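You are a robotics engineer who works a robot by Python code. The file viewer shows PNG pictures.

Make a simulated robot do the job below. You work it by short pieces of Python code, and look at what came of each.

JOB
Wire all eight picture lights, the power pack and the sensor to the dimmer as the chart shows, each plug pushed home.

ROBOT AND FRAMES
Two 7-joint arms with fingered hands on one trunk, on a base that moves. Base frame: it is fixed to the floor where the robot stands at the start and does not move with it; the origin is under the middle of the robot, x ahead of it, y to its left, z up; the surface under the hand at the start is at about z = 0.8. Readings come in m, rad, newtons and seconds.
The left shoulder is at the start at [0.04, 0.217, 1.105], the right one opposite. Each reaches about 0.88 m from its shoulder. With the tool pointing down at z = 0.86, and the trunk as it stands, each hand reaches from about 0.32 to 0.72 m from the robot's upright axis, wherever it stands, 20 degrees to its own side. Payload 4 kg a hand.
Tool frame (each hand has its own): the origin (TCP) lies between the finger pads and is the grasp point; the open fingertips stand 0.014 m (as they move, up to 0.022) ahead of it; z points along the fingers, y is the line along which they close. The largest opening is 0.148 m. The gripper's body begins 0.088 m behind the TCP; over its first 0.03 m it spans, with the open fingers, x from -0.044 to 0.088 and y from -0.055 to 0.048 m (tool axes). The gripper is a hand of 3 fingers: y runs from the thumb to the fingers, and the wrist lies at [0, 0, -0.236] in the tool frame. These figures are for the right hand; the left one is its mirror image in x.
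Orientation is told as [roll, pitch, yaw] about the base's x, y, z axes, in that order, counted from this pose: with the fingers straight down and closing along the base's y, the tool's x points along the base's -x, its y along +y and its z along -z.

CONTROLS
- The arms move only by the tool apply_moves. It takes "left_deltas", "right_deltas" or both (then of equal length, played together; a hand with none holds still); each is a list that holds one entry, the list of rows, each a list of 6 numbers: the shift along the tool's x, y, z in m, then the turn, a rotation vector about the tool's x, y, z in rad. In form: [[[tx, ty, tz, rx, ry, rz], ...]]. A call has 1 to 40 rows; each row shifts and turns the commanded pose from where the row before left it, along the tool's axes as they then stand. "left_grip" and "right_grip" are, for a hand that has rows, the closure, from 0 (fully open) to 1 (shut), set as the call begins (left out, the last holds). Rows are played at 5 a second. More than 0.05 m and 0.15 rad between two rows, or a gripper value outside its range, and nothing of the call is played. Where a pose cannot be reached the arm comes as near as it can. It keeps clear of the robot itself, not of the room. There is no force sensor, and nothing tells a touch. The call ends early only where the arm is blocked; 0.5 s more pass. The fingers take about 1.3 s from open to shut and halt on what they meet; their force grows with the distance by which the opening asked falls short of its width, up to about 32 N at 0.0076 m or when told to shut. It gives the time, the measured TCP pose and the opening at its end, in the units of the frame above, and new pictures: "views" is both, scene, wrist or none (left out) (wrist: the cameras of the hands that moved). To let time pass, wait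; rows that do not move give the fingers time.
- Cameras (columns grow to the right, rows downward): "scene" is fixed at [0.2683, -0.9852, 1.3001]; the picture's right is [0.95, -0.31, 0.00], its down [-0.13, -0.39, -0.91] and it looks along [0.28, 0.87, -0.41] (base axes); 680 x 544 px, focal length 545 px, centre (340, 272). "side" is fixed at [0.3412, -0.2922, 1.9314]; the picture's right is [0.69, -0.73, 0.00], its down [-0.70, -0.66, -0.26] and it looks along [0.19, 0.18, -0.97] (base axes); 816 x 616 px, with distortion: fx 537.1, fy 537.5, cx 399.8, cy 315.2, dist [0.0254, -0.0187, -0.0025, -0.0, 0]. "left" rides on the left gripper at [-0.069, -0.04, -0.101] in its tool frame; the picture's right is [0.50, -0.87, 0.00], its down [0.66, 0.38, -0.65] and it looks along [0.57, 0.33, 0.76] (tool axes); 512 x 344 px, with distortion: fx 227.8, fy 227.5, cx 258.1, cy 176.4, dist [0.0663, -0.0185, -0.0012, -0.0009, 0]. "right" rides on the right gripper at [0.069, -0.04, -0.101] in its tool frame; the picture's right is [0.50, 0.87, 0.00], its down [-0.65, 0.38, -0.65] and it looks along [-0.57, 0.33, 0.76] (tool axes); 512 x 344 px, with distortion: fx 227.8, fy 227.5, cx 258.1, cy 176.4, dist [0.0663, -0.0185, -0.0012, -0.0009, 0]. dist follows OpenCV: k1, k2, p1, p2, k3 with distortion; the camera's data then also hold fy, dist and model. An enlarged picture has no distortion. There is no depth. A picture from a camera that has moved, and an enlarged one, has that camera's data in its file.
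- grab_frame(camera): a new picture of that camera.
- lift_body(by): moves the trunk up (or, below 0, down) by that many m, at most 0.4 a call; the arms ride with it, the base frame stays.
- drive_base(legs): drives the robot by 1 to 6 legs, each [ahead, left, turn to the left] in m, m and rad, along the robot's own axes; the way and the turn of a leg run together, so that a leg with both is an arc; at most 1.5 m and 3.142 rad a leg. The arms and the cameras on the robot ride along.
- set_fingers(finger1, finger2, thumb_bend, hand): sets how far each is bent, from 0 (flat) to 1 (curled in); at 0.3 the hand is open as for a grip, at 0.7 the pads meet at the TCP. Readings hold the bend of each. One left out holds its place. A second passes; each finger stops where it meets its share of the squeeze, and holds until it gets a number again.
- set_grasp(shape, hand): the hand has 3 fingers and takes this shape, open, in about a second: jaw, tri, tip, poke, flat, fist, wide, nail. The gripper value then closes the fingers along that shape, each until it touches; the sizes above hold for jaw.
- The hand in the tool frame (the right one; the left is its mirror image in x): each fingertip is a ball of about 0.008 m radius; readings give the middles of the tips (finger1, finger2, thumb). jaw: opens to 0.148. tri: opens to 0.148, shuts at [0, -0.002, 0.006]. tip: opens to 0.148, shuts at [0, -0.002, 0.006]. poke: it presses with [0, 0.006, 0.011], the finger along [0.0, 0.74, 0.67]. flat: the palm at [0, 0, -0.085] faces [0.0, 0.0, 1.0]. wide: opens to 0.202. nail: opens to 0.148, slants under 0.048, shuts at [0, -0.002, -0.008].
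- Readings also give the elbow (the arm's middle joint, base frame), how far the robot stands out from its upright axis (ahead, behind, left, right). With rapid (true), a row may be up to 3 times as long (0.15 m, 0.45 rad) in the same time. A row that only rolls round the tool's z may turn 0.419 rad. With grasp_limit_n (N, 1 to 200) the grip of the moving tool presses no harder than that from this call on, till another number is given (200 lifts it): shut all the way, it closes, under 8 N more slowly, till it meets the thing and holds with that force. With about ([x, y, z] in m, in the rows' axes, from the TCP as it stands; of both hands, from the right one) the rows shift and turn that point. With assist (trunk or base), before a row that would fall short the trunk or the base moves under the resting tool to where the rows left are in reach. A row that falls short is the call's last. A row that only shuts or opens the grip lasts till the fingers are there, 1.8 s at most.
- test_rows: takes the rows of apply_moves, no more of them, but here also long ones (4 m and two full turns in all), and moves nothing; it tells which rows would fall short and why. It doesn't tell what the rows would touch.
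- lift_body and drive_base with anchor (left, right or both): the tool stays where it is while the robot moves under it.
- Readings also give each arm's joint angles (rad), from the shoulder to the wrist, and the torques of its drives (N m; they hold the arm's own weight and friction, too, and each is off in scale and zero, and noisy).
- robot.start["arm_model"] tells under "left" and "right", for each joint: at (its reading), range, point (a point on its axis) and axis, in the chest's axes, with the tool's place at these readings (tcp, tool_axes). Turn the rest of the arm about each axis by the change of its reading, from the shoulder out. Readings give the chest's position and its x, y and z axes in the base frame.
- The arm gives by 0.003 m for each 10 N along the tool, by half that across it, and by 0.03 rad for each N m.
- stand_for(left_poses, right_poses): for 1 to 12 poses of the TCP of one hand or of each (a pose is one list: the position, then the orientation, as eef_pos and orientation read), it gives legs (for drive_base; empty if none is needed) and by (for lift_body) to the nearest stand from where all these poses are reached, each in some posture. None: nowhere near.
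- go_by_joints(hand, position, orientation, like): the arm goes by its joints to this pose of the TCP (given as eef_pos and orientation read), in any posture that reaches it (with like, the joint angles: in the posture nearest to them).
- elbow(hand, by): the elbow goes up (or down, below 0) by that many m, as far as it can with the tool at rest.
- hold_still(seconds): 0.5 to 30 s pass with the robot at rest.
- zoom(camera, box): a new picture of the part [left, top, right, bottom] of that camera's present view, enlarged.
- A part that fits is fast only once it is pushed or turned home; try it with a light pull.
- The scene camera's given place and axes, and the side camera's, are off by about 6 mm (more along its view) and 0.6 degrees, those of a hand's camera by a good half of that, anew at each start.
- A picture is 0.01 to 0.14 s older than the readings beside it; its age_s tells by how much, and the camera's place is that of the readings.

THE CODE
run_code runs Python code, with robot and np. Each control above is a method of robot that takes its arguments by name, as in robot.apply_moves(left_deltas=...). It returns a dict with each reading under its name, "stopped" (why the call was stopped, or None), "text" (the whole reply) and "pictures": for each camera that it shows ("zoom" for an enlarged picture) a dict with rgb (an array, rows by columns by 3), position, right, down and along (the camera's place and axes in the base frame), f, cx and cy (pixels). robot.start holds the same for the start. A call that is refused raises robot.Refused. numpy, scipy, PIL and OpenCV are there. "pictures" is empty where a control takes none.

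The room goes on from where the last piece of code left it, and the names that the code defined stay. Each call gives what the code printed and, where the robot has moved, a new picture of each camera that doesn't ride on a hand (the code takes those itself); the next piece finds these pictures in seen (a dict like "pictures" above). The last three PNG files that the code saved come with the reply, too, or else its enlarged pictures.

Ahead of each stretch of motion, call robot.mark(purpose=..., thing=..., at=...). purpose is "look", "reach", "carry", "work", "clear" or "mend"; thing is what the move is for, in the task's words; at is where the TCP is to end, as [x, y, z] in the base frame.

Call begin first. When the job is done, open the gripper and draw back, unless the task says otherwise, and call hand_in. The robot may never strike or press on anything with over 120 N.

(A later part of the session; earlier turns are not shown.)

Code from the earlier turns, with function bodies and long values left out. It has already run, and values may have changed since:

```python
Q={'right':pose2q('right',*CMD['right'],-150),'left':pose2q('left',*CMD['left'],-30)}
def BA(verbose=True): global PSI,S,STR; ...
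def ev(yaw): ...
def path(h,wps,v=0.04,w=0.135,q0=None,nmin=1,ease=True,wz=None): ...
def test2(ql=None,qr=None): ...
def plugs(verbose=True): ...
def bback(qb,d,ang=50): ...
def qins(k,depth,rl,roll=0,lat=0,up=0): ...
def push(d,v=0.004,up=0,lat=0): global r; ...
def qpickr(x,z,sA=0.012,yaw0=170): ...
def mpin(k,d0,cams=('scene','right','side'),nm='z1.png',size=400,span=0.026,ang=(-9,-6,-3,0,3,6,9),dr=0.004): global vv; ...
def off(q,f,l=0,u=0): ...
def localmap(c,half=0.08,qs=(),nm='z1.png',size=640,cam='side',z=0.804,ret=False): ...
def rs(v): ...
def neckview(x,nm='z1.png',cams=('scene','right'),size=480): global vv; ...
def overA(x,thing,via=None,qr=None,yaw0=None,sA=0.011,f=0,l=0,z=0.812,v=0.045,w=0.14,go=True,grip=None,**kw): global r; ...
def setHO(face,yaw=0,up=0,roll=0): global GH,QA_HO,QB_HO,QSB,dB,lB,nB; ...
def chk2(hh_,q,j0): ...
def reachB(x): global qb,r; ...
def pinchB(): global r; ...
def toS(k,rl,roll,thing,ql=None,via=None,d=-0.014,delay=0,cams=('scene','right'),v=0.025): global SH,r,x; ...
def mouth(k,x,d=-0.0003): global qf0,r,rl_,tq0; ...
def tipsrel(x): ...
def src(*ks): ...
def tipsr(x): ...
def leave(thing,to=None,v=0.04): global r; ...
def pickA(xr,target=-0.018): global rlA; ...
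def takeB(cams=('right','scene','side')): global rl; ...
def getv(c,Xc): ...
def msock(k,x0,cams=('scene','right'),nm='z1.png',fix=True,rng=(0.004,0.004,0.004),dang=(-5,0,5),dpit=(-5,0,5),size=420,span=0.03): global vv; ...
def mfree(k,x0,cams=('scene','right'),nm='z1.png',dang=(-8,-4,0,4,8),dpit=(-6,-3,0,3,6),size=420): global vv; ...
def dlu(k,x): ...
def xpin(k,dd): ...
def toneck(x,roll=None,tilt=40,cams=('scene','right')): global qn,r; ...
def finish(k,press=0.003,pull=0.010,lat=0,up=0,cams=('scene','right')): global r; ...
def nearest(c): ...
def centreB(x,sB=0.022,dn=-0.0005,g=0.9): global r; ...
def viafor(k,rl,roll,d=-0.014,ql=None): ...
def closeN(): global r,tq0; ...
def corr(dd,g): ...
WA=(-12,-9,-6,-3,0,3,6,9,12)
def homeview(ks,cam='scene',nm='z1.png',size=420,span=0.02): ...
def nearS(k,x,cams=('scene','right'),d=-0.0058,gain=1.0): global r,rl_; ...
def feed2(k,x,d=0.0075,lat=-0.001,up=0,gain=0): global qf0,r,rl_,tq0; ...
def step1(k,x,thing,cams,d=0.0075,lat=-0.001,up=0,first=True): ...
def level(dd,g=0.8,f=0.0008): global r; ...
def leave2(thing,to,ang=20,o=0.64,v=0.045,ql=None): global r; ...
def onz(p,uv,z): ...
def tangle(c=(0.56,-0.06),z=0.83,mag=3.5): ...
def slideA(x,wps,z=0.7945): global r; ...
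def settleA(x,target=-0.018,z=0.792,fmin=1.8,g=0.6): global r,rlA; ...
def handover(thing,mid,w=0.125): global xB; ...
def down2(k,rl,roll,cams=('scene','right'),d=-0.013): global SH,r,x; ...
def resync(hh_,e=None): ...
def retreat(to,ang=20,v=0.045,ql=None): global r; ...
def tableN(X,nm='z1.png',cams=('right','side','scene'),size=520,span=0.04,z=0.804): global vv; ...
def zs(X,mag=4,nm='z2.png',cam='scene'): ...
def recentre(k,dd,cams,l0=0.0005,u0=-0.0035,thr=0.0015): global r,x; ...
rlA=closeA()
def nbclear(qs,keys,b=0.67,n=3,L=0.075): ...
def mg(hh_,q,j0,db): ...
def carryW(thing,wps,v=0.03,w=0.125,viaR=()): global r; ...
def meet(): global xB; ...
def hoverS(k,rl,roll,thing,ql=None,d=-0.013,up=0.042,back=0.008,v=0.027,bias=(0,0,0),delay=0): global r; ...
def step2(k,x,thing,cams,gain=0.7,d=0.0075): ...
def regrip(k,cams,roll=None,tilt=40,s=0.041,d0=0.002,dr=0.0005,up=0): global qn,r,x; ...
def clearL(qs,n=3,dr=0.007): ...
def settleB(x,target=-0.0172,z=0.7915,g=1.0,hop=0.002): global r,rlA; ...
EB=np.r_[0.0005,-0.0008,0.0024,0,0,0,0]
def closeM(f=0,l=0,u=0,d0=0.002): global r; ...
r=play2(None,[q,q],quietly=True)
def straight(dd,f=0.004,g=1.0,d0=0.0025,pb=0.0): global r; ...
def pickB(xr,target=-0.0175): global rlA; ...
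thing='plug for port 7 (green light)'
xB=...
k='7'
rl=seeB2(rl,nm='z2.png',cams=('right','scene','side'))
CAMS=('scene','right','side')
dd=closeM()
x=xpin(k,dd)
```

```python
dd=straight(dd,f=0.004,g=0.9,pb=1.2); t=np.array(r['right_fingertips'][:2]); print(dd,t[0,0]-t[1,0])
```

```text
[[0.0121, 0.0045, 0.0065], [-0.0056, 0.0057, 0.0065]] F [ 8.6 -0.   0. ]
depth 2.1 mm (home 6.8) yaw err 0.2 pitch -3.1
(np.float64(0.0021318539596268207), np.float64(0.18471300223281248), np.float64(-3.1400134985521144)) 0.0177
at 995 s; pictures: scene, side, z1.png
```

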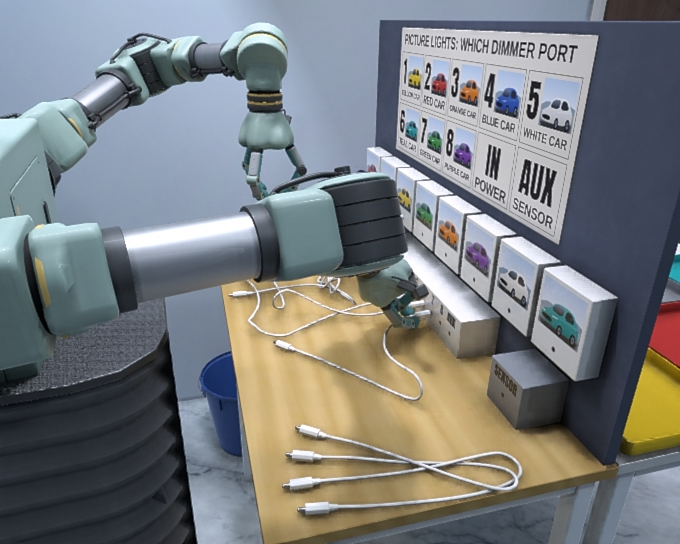

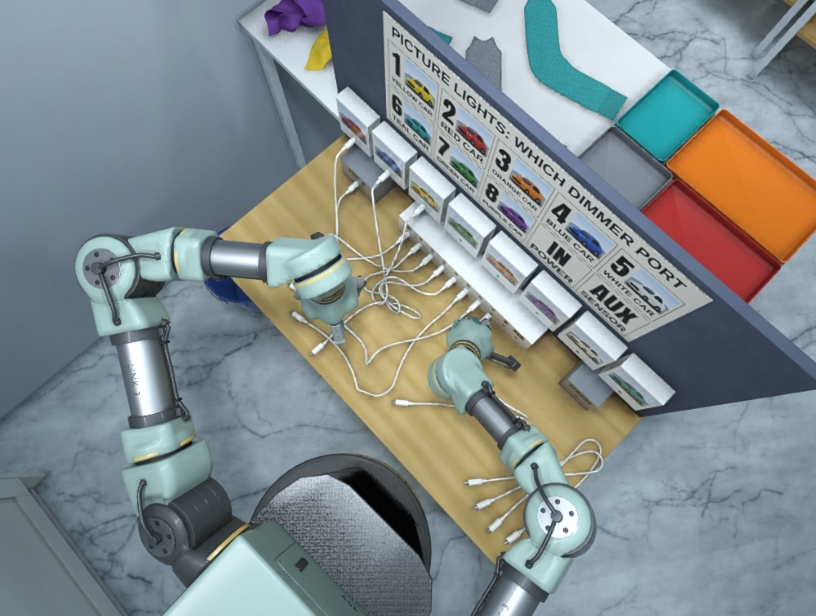

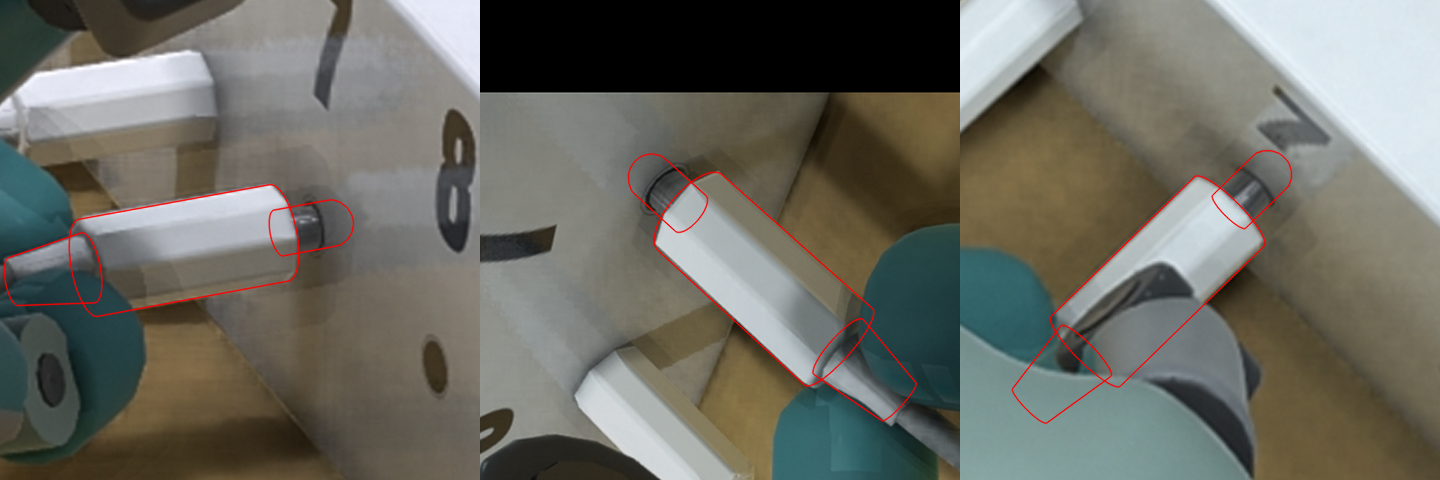

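```python
push(0.005,v=0.003,up=0.0022); dd=mpin(k,0.004,cams=CAMS,dr=0.003,ang=WA,size=480,span=0.03); t=np.array(r['right_fingertips'][:2]); print(t[0,0]-t[1,0])
```

```text
right t 995.3 rows 3 err [-3.5 -1.   2.1] [-7.  7.  1.] q [ 1.64 -0.04 -1.98  1.4  -2.5   1.16  1.58] [0.67, 0.7, 1.0]
[[0.0116, 0.0068, 0.0069], [-0.0048, 0.0075, 0.0067]] F [11.6  0.6 -1.5]
depth 2.9 mm (home 6.8) yaw err 1.1 pitch 0.6
0.016399999999999998
at 995 s; pictures: scene, side, z1.png
```

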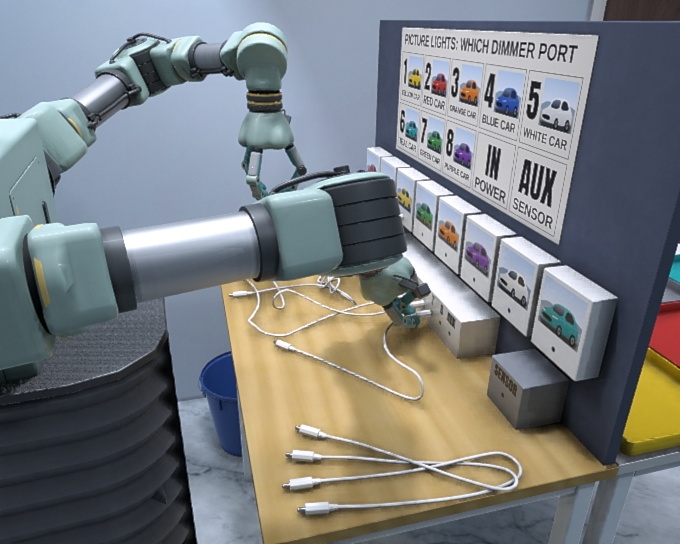

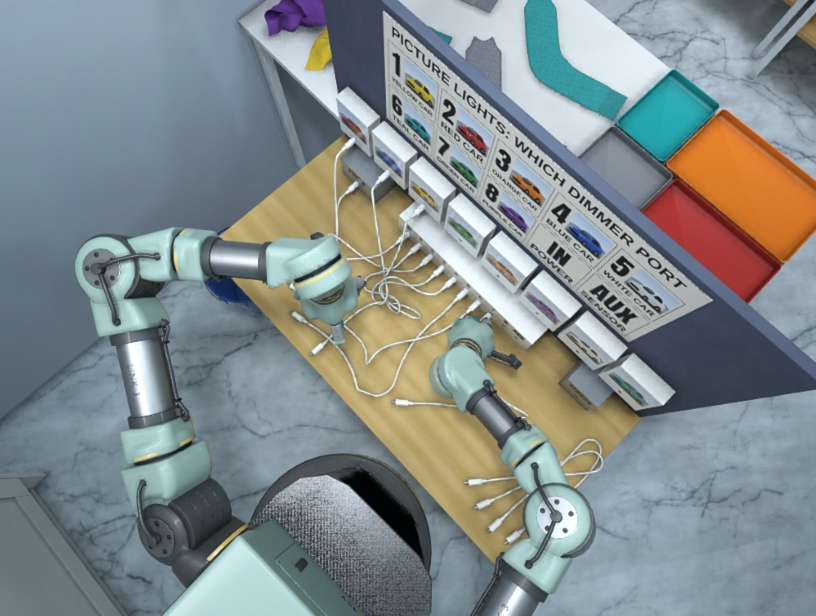

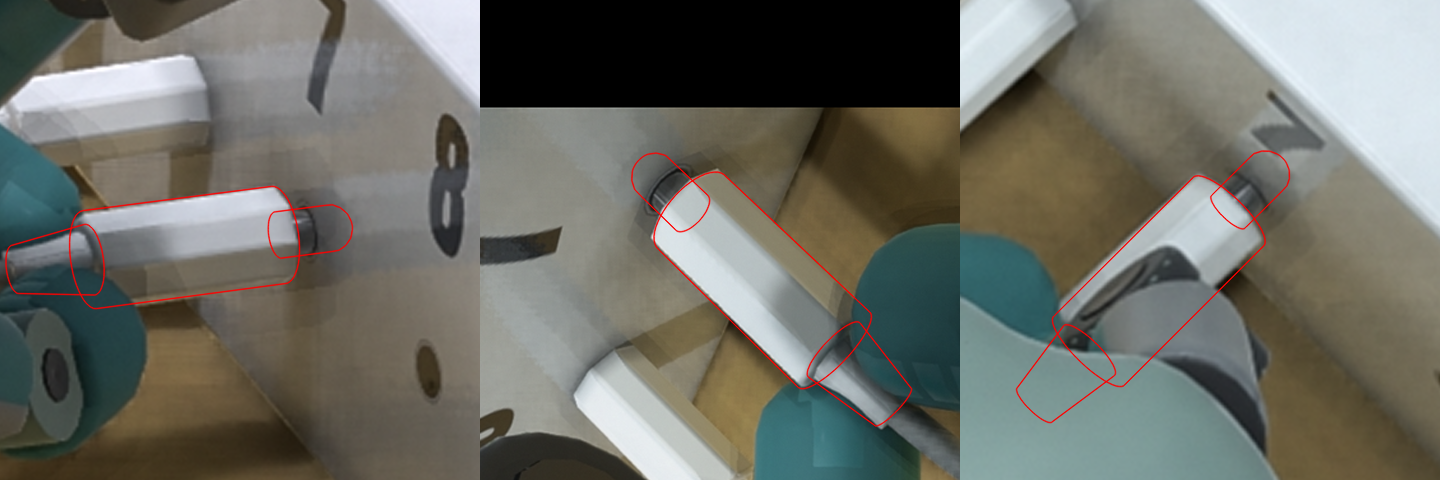

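```python
push(0.004,v=0.002,up=0.0012,lat=0.0003); dd=mpin(k,0.005,cams=CAMS,dr=0.0025,ang=WA,size=480,span=0.03); t=np.array(r['right_fingertips'][:2]); print(t[0,0]-t[1,0])
```

```text
right t 996.4 rows 4 err [-3.  -1.6  2.3] [-7.  6. -0.] q [ 1.64 -0.04 -1.97  1.38 -2.49  1.16  1.57] [0.66, 0.7, 1.0]
[[0.0116, 0.0068, 0.0069], [-0.0048, 0.0075, 0.0067]] F [12.   0.9 -1.9]
depth 6.7 mm (home 6.8) yaw err 2.7 pitch 2.9
0.016399999999999998
at 996 s; pictures: scene, side, z1.png
```

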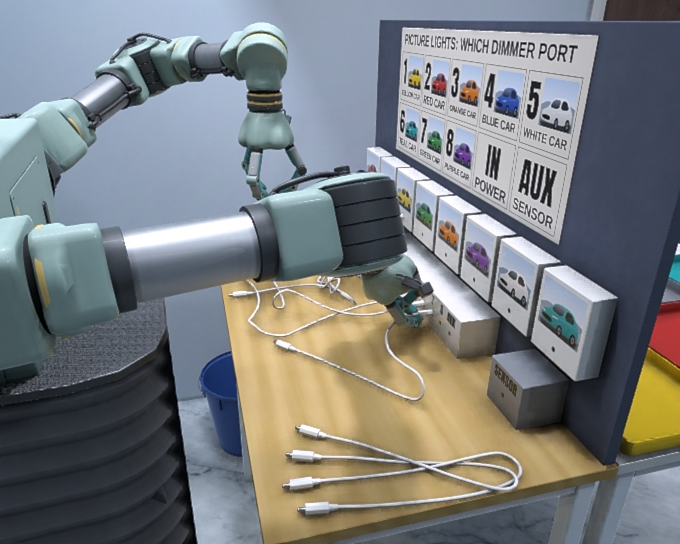

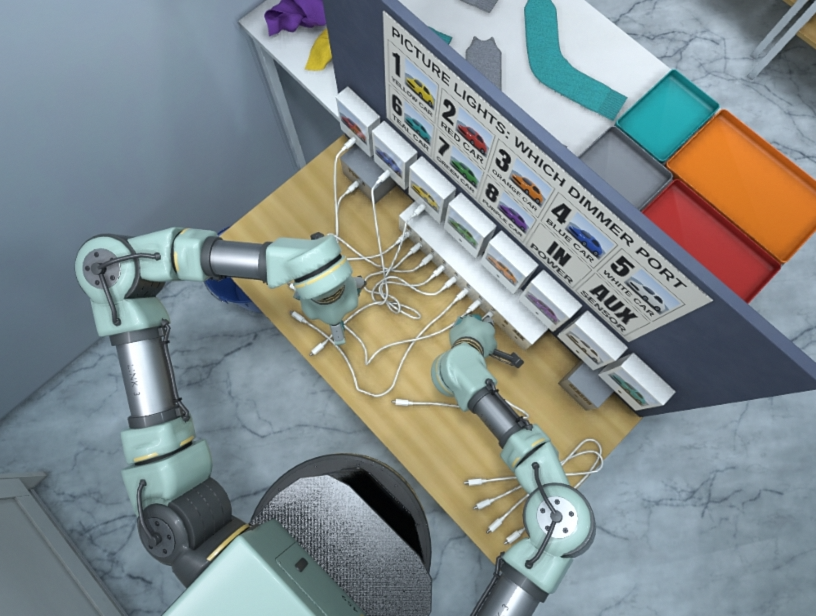

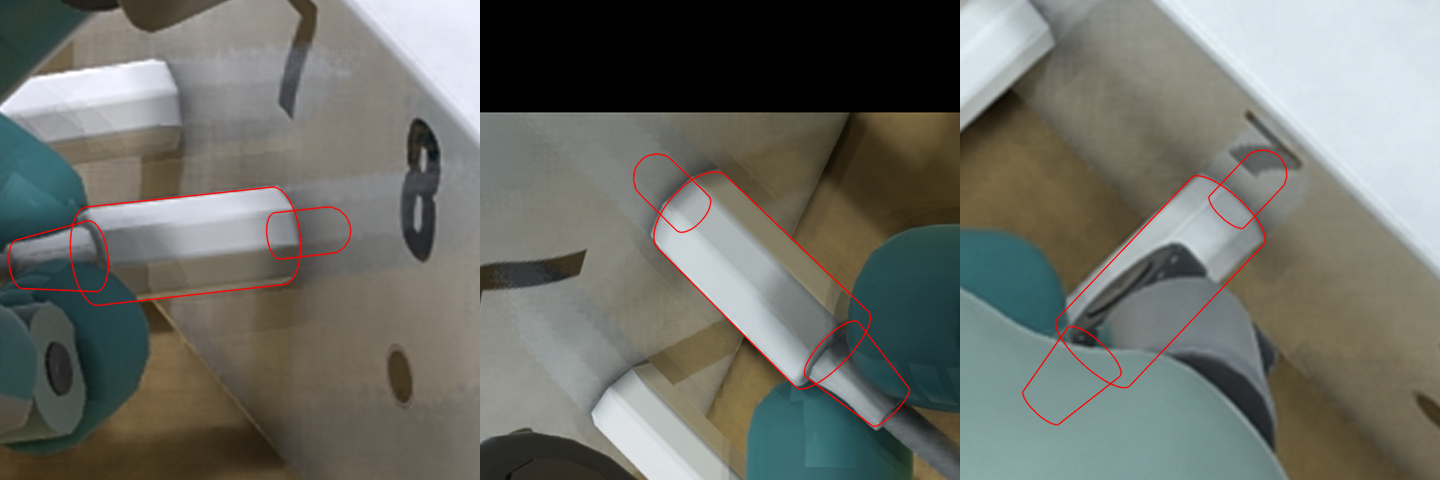

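```python
push(0.0018,v=0.002,up=-0.0007,lat=0.0008); dd=mpin(k,0.006,cams=CAMS,dr=0.0015,ang=WA,size=480,span=0.03,nm='z2.png'); homeview(['6','7'])
PL=plugs()
```

```text
right t 997.1 rows 3 err [-4.1 -2.2  1.6] [-10.   8.  -1.] q [ 1.64 -0.04 -1.97  1.37 -2.48  1.15  1.56] [0.66, 0.7, 1.0]
[[0.0122, 0.0079, 0.0074], [-0.0052, 0.0067, 0.006]] F [13.1  2.3 -1.6]
depth 6.6 mm (home 6.8) yaw err 2.7 pitch 3.7
0 [0.3976 0.0881] 99.7
1 [0.7137 0.0272] -4.9
2 [ 0.7123 -0.0102] -4.3
3 [ 0.3612 -0.0114] 175.3
4 [ 0.7099 -0.0463] -3.2
5 [ 0.7078 -0.083 ] -3.5
6 [ 0.7061 -0.12  ] -4.7
7 [ 0.7037 -0.1566] -3.3
8 [ 0.7021 -0.1934] -4.0
9 [ 0.4099 -0.2051] 128.3
10 [ 0.3933 -0.4223] 139.0
11 [ 0.37   -0.4668] 155.9
12 [ 0.3548 -0.5145] 172.4
13 [ 0.3633 -0.5528] 167.4
at 997 s; pictures: scene, side, z2.png, z1.png
```

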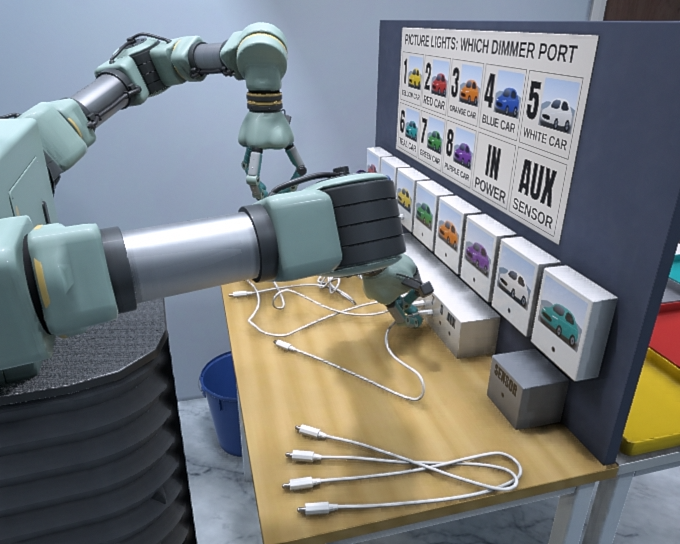

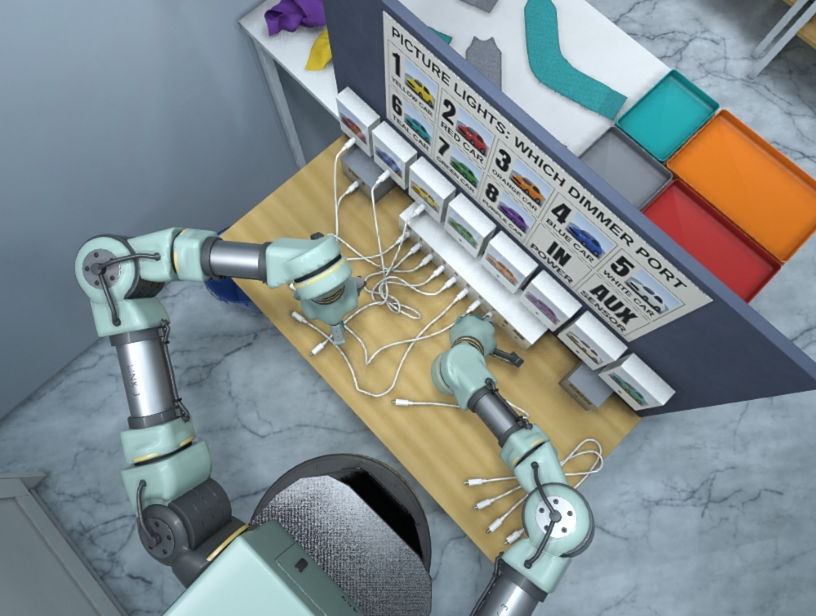

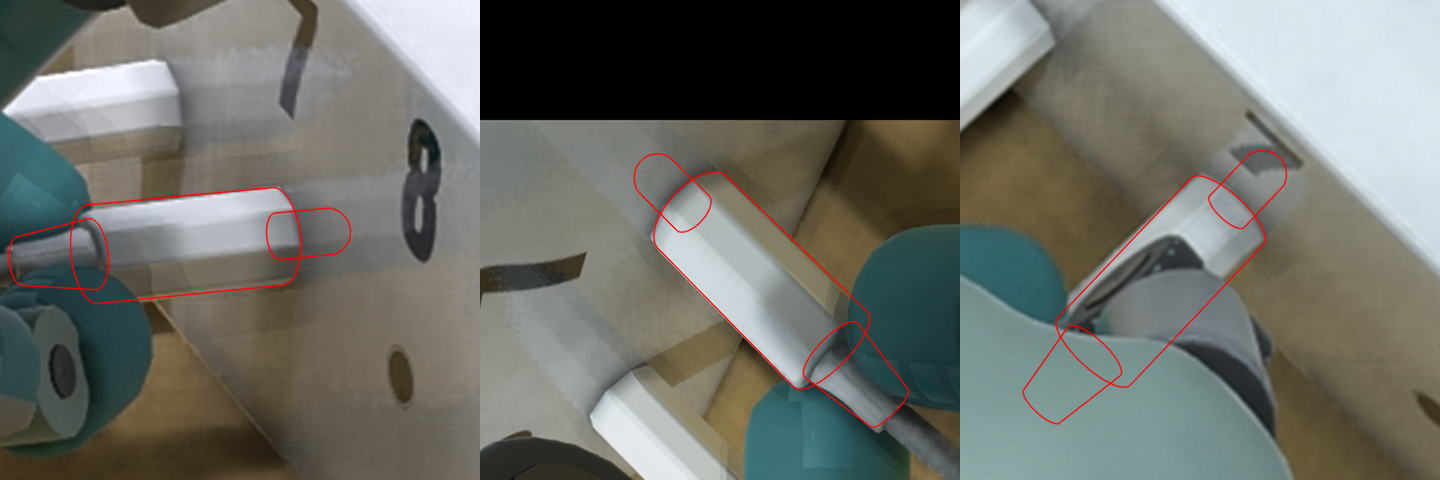

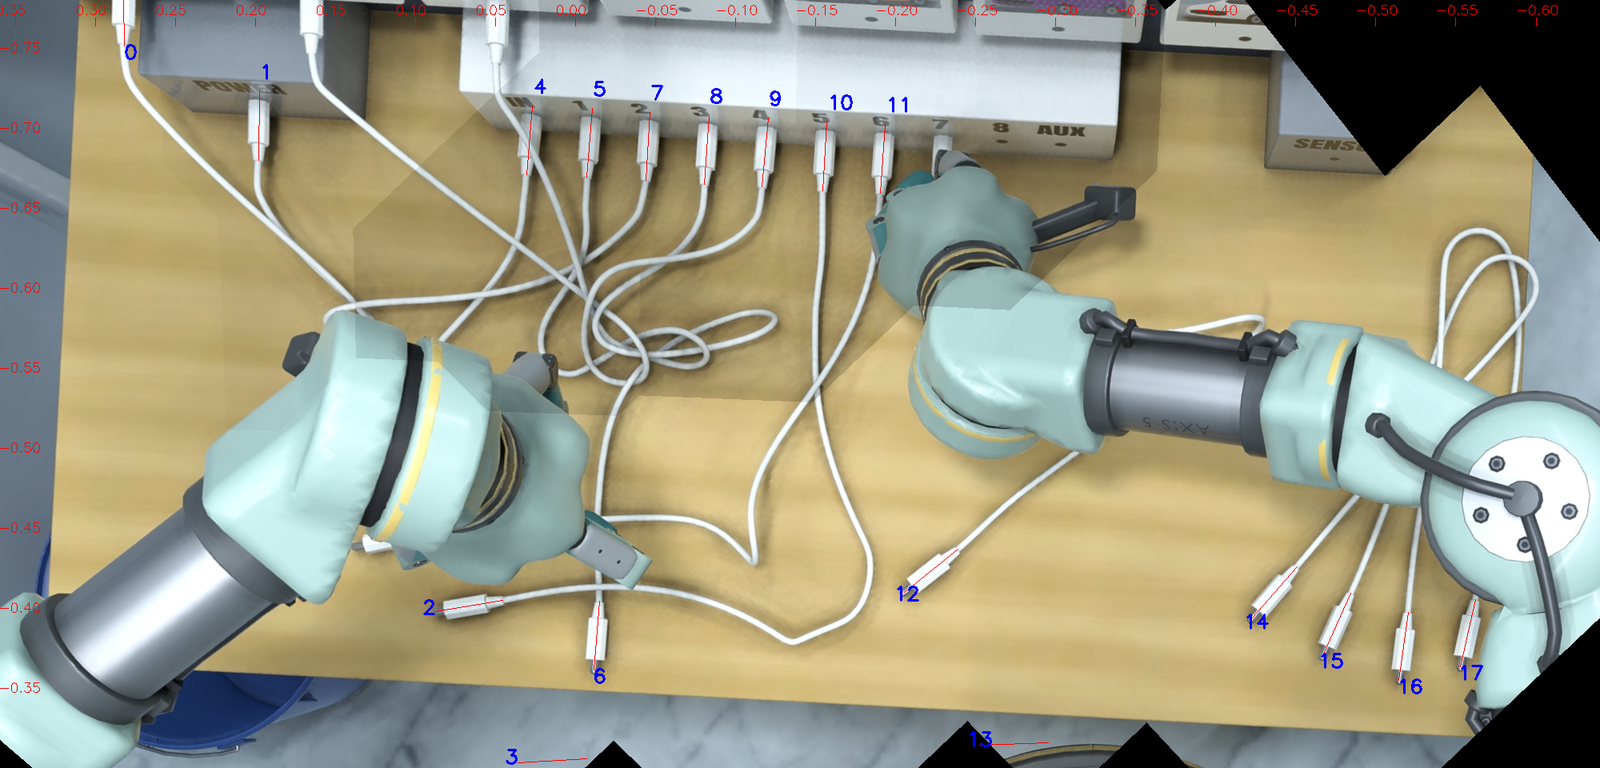

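```python
print(rl)
rlT=(np.array([-0.006,-0.0145,0.0295]),np.array([-0.1,-0.66,0.745])/np.linalg.norm([-0.1,-0.66,0.745]))
q0=Q['right'].copy()
for roll in (18,25,30,35,40):
    pre=qins('green',-0.014,rlT,roll)-EB; mid=qins('green',-0.034,rlT,roll,up=0.012)
    qn=pre.copy(); qn[3]=360+PSI; qn[4]=38
    qs=path('right',[bback(q0,0.035,ang=20),np.r_[0.56,-0.25,0.97,375,38,45,180],mid,pre,off(pre,0.02),off(qn,0.008),off(qn,0.028)],v=0.05,w=0.14)
    print(roll,pre.round(3),len(qs),test2(None,qs)[:330])
```

```text
(array([-0.0073, -0.0141,  0.0294]), array([-0.1275, -0.638 ,  0.7594]))
18 [  0.683  -0.09    0.919 350.971  46.591  18.    180.   ] 15 right hand would fall short: row 12, 13 (row 12: joint 2 at its end (1 is at the shoulder); short by 0.015 m and 0.017 rad; no clear posture reaches the last pose from here; it does with the base 0.1 m ahead and 0.0 to the left; it does with the tool turned by [0.262, -0.436, 0.105] rad about the base axes; with assist the robot
25 [  0.683  -0.09    0.918 350.672  45.777  25.    180.   ] 14 every row is in reach
30 [  0.683  -0.089   0.918 350.376  45.137  30.    180.   ] 14 every row is in reach
35 [  0.683  -0.089   0.918 349.995  44.428  35.    180.   ] 14 every row is in reach
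40 [  0.683  -0.089   0.918 349.506  43.626  40.    180.   ] 14 every row is in reach
at 997 s; pictures: scene, side
```

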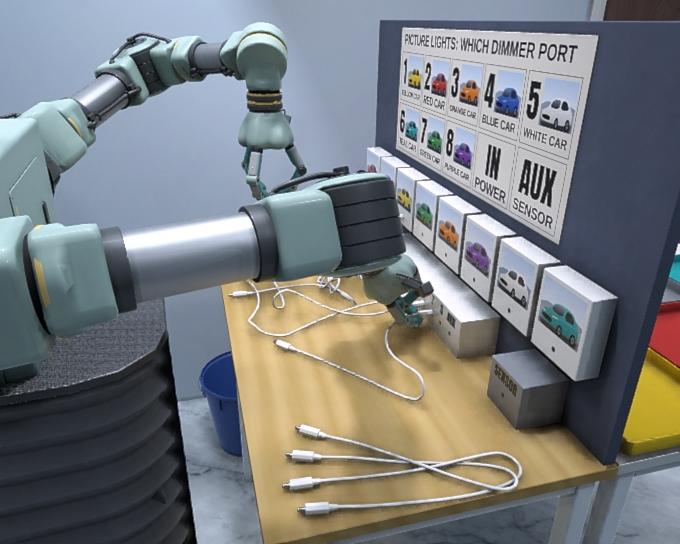

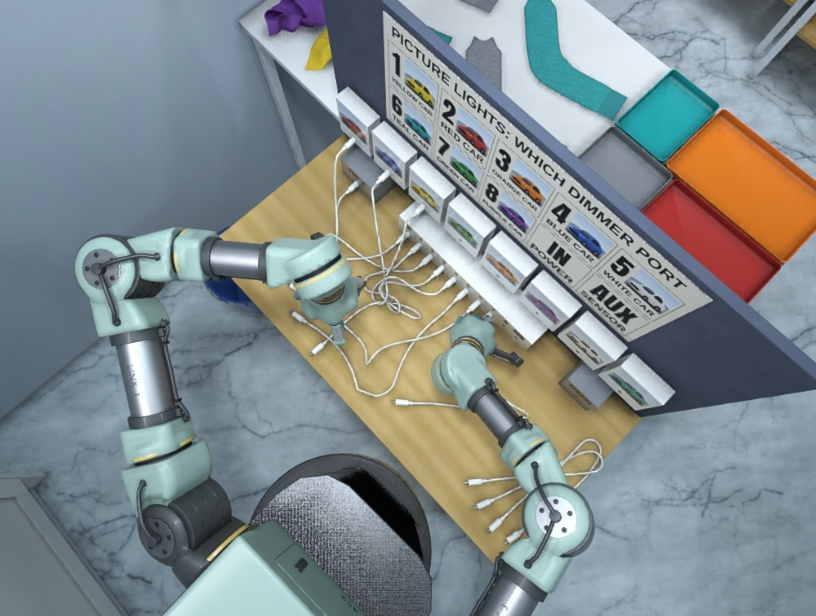

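```python
QW2=np.r_[0.52,-0.42,1.02,374,32,42,180]
print(leave2(thing,QW2,o=0.635)); homeview(['6','7'],cam='side',nm='z2.png')
PL=plugs(False); x=nearest([0.41,-0.205]); print(x); localmap(x[:2]-0.02*ev(x[3])[:2],0.11,[qpickr(x,0.8,0.011,215)])
```

```text
pull [ 3.2 -0.2  0.1]
True
[  0.4099  -0.2051   0.8067 128.4257  -0.0029]
at 1002 s; pictures: scene, side, z2.png, z1.png
```

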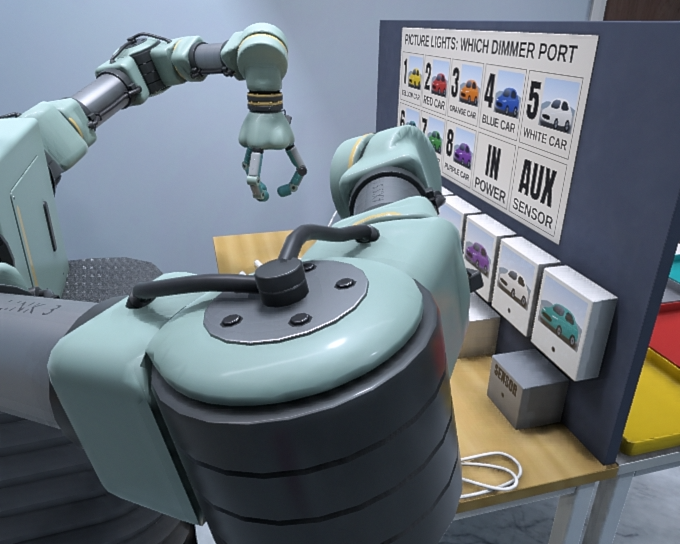

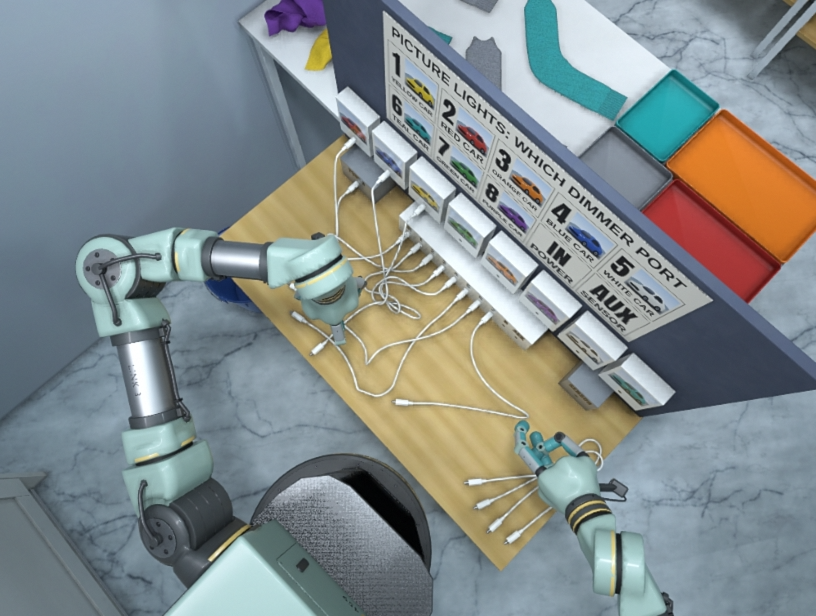

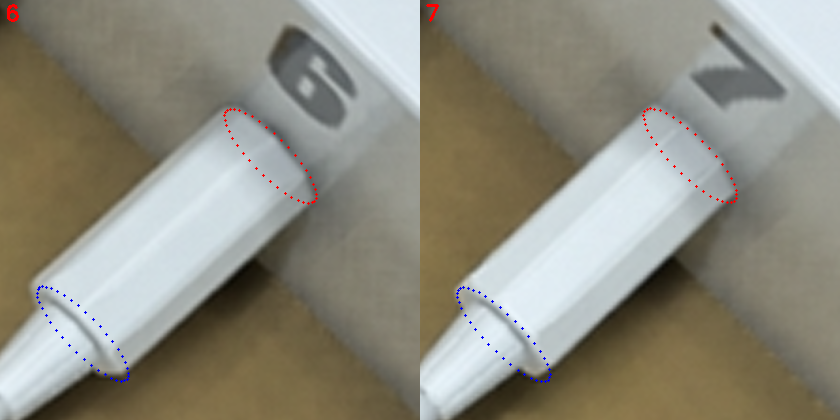

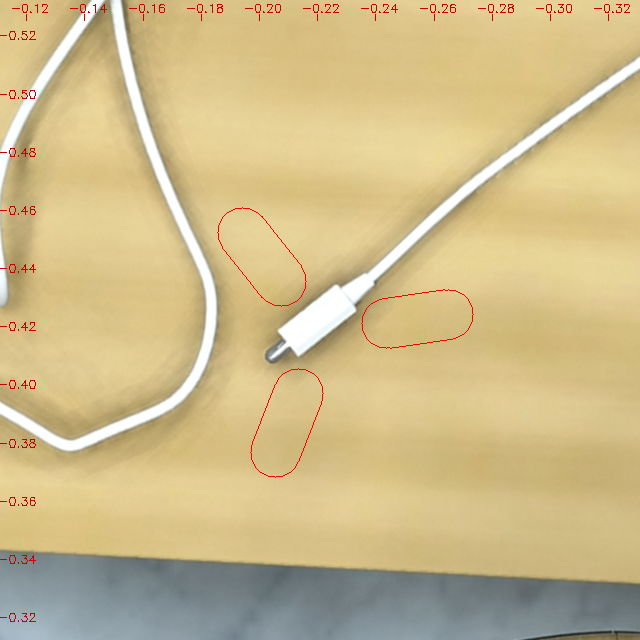

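```python
thing='plug for the green light (port 7)'
xr=overA(x,thing,yaw0=215,z=0.808)
```

```text
8 clear 0.03 every row is in reach
seen [  0.4102  -0.2042   0.8067 128.4954   0.0038] shift [0.0003 0.0009 0.     0.0697 0.0067]
at 1005 s; pictures: scene, side, z1.png
```

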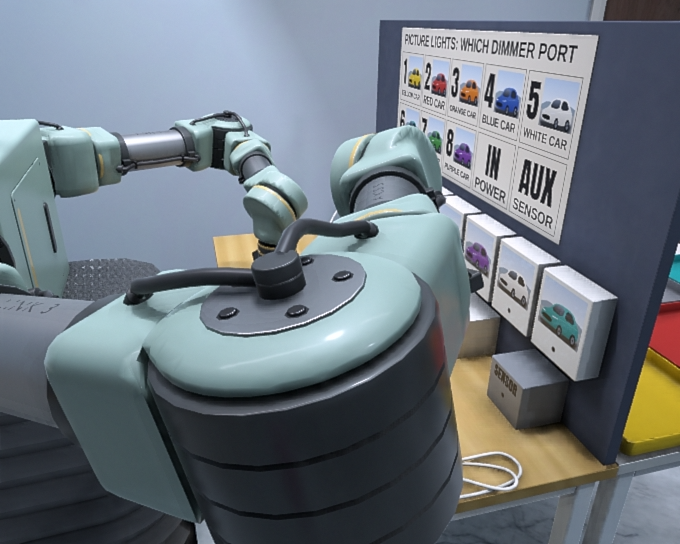

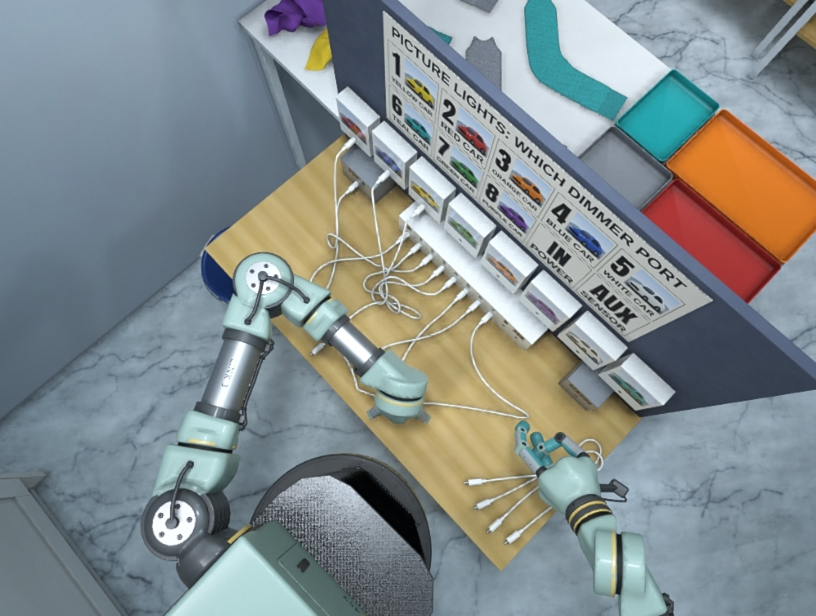

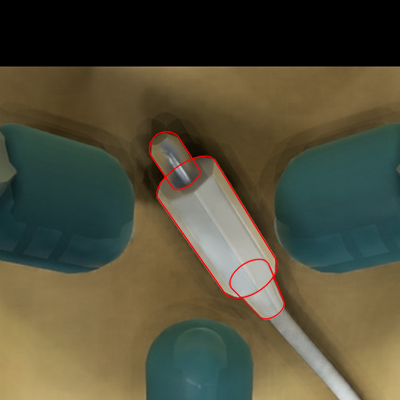

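```python
ok,xr=pickB(xr); print(ok,rlA)
```

```text
z 0.792 F [-0.  -0.8 -2.4] tcp z 0.7995
ball in tool [-18.3  -4.9  -7. ] [-1.    -0.003  0.008]
1006.9 [[-0.0122, 0.0077, -0.0087], [0.0129, 0.0071, -0.0098], [0.0005, -0.0157, -0.0079]]
held: score 29 ball [-15.   -1.5  -5.8] yaw 7.6 pitch -2.6 [[-0.0126, 0.0068, -0.0094], [0.0125, 0.0065, -0.0086], [0.0005, -0.0157, -0.0079]]
True (array([-0.015 , -0.0015, -0.0058]), array([-0.9902,  0.1317, -0.0462]))
at 1008 s; pictures: scene, side, z2.png, z1.png
```

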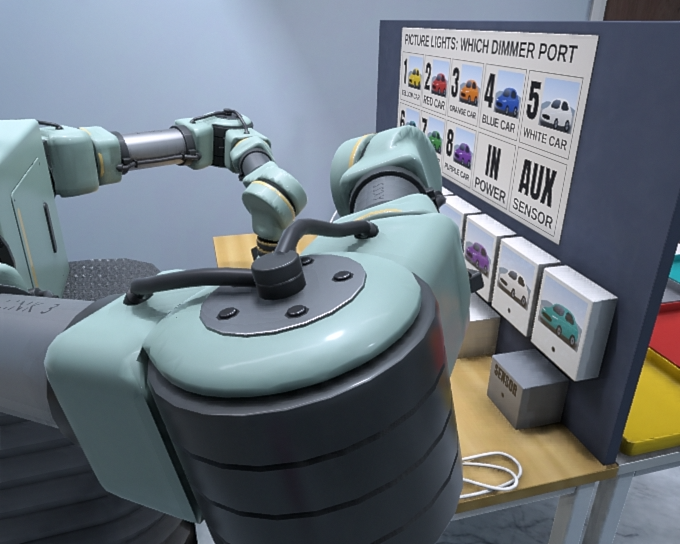

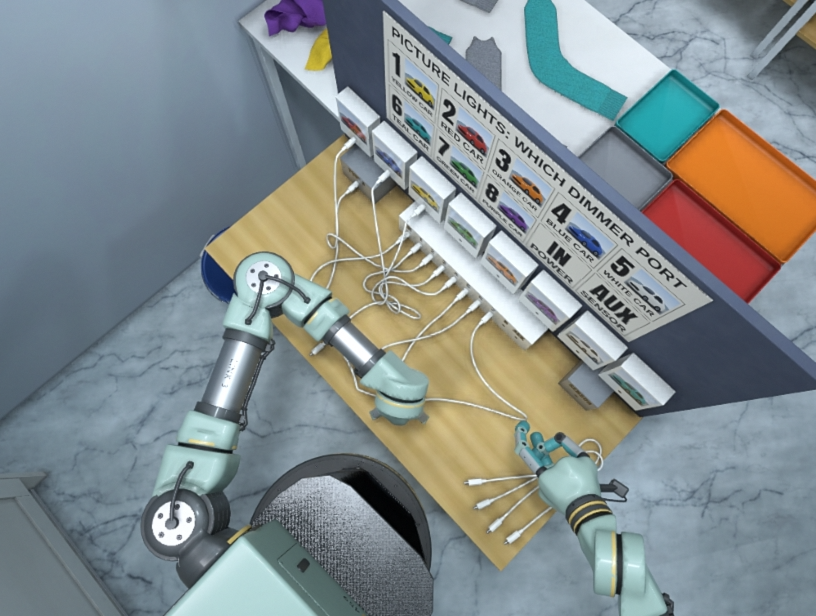

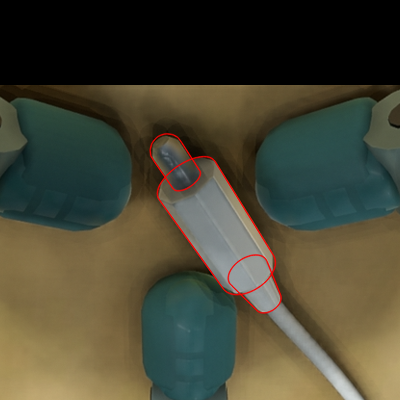

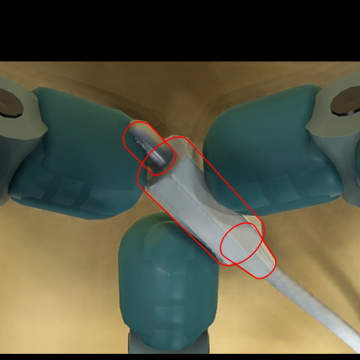

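```python
setHO((0.572,-0.20,0.975),26)
wps=[np.r_[0.445,-0.2,0.865,198,-3,0,0],np.r_[0.505,-0.19,0.925,158,-18,0,0]]
ok=carryW(thing,wps)
if ok: print(meet())
```

```text
17 clear 0.03 every row is in reach
1012.7 [[-0.0126, 0.0068, -0.0094], [0.0125, 0.0065, -0.0086], [0.0002, -0.0148, -0.008]]
plug [ 0.5751 -0.1917  0.972  36.1566  3.8707] score 80 in left [-15.2  -1.   -5.5] [-0.98  0.17 -0.07]
[(('frT', 'fT-1'), np.float64(0.8)), (('fr0', 'fT-1'), np.float64(2.7)), (('thT', 'fT-1'), np.float64(3.2)), (('frT', 'fT1'), np.float64(4.4))]
[  0.551  -0.208   0.973 390.041  43.268  53.932 180.   ] every row is in reach
plug [ 0.5747 -0.1916  0.9729 35.9849  2.9916] score 80 in left [-15.4  -1.4  -6.5] [-0.98  0.16 -0.08]
pinch point: sB, n, lateral mm [18.9  0.4 -3.1]
True
at 1015 s; pictures: scene, side, z2.png, z1.png
```

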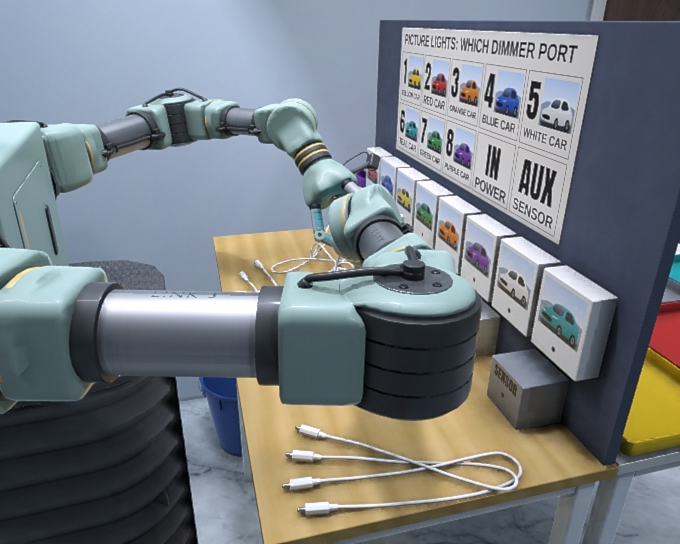

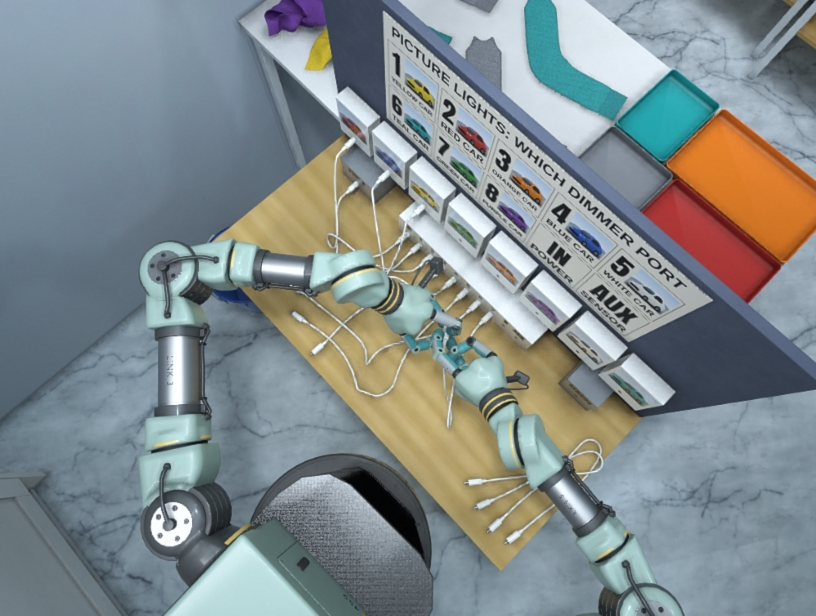

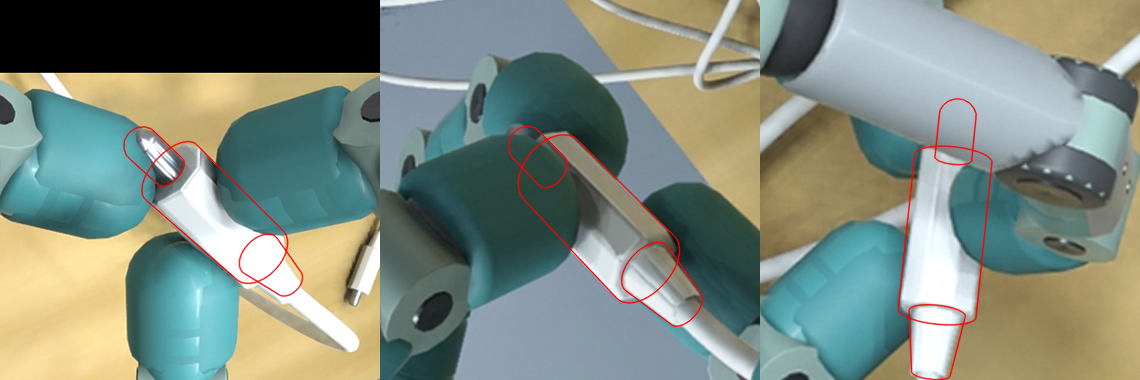

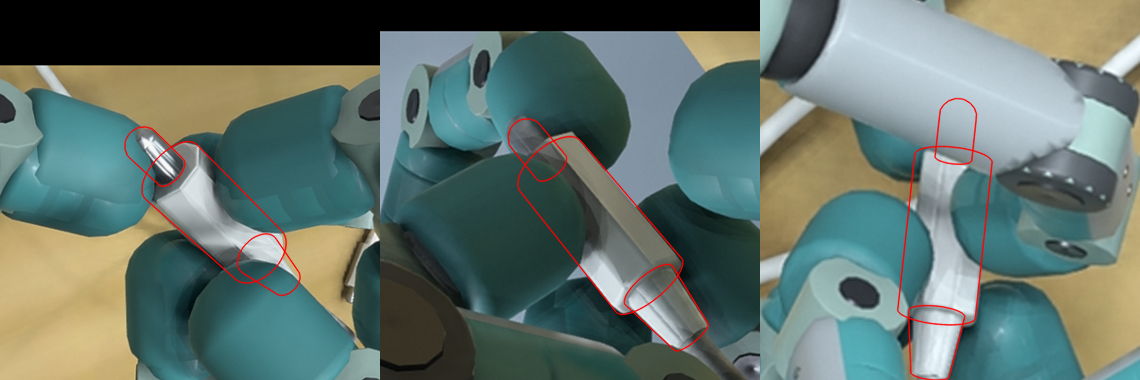

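```python
ok=centreB(xB); print(ok)
if ok: print(takeB(cams=('right','side')))
```

```text
pinch point: sB, n, lateral mm [18.9  0.4 -3.1]
pinch point: sB, n, lateral mm [22.1 -1.3 -1.3]
True
[0.68, 0.65, 1.0] [[0.0101, 0.0044, 0.0076], [-0.0136, 0.0062, 0.0093]] sep 0.0237
1020.1 [[0.0079, 0.0017, 0.0052], [-0.0152, 0.007, 0.0095]]
score 84 52 in pinch [ -2.9 -18.1  24.1] [ 0.006 -0.718  0.696] tilt 44.1
s 20.9 n -3.6
True
at 1020 s; pictures: scene, side, z1.png
```

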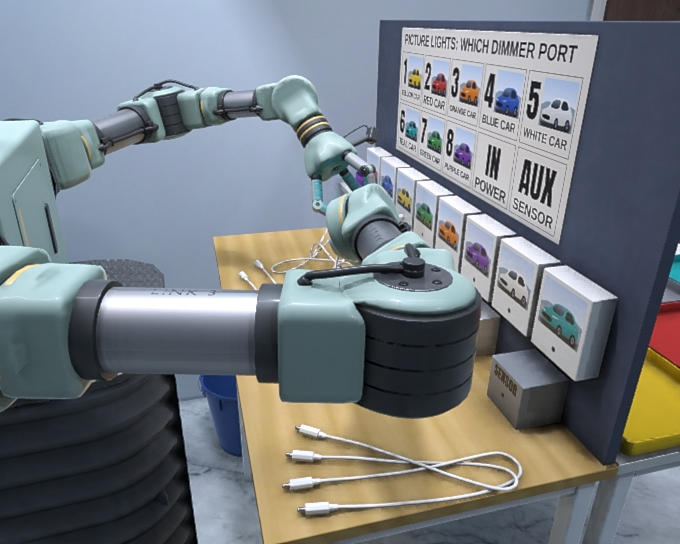

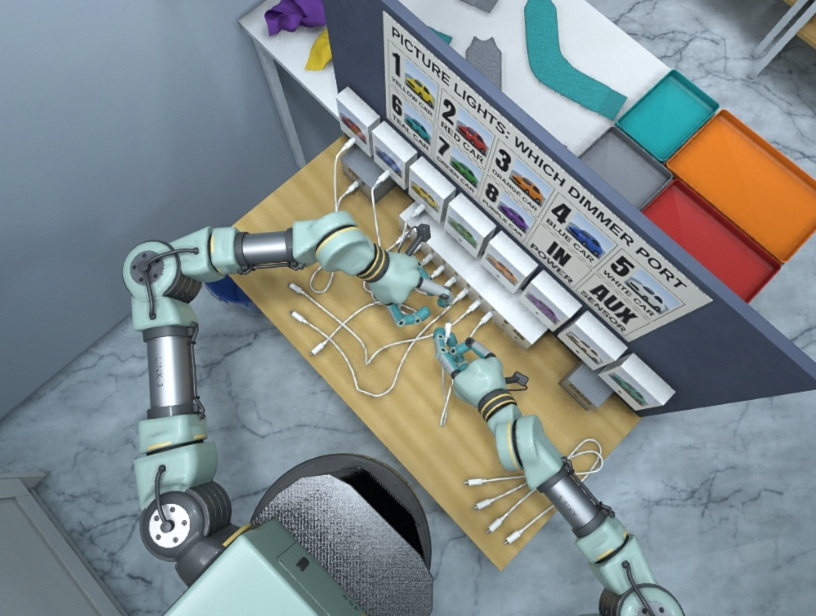

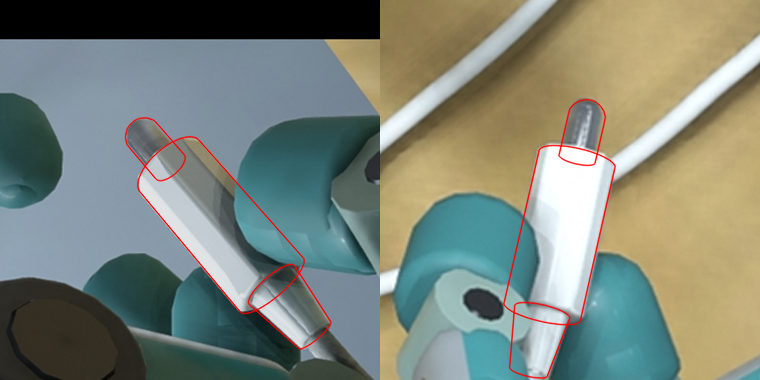

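```python
k='green'; roll=28; ql=path('left',[np.r_[0.44,0.07,1.0,175,0,0,0]],v=0.045,w=0.14)
via=viafor(k,rl,roll,ql=ql); pre=qins(k,-0.014,rl,roll); print(pre.round(3)); nbclear([pre,off(pre,0.016)],['yellow'])
```

```text
via 0 0 0
[  0.685  -0.089   0.917 357.42   44.332  28.    180.   ]
neigh [(('f21', 'yellow'), 59), (('f20', 'yellow'), 68), (('f22', 'yellow'), 76)]
at 1020 s; pictures: scene, side
```

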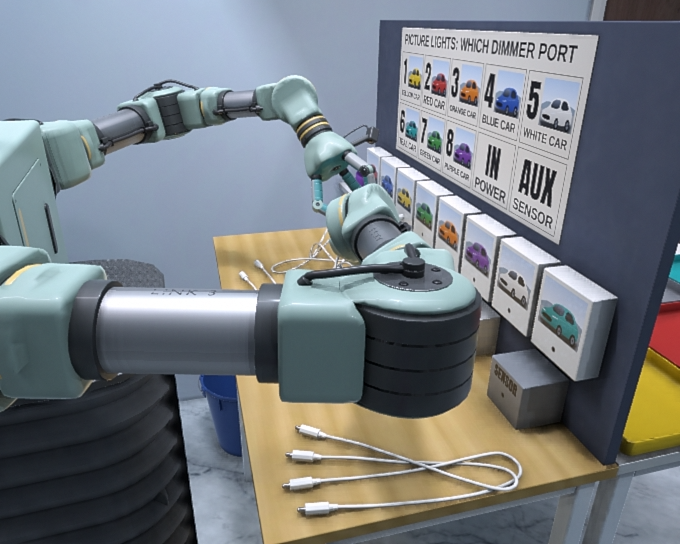

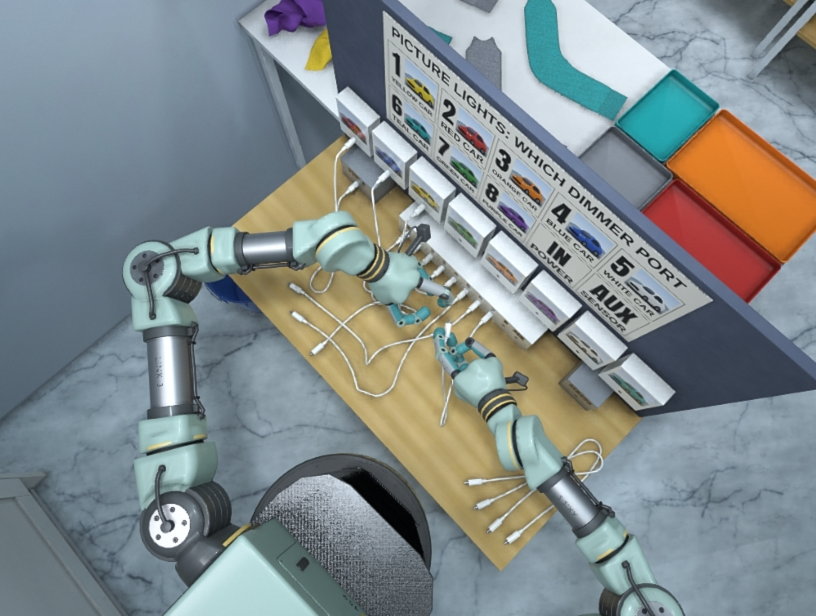

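```python
CAMS=('scene','right','side'); x=toS(k,rl,roll,thing,ql=ql,via=via,cams=CAMS,delay=3,d=-0.016)
```

```text
clear [('f10', 'dimmer', 33), ('thumbk', 'lights', 43)]
14 hands 0.03 every row is in reach
1023.5 [[0.0083, 0.0009, 0.0041], [-0.0152, 0.007, 0.0095]]
scene shift [ 0.2 -0.1 -0.1] ; right shift [ 0.9 -0.6 -0.6] ; side shift [ 0.1 -0.3 -0. ] ; ball (depth,left,up) [-14.2   0.2  -0.6] yaw err 1.2 pitch -0.1
at 1023 s; pictures: scene, side, z1.png
```

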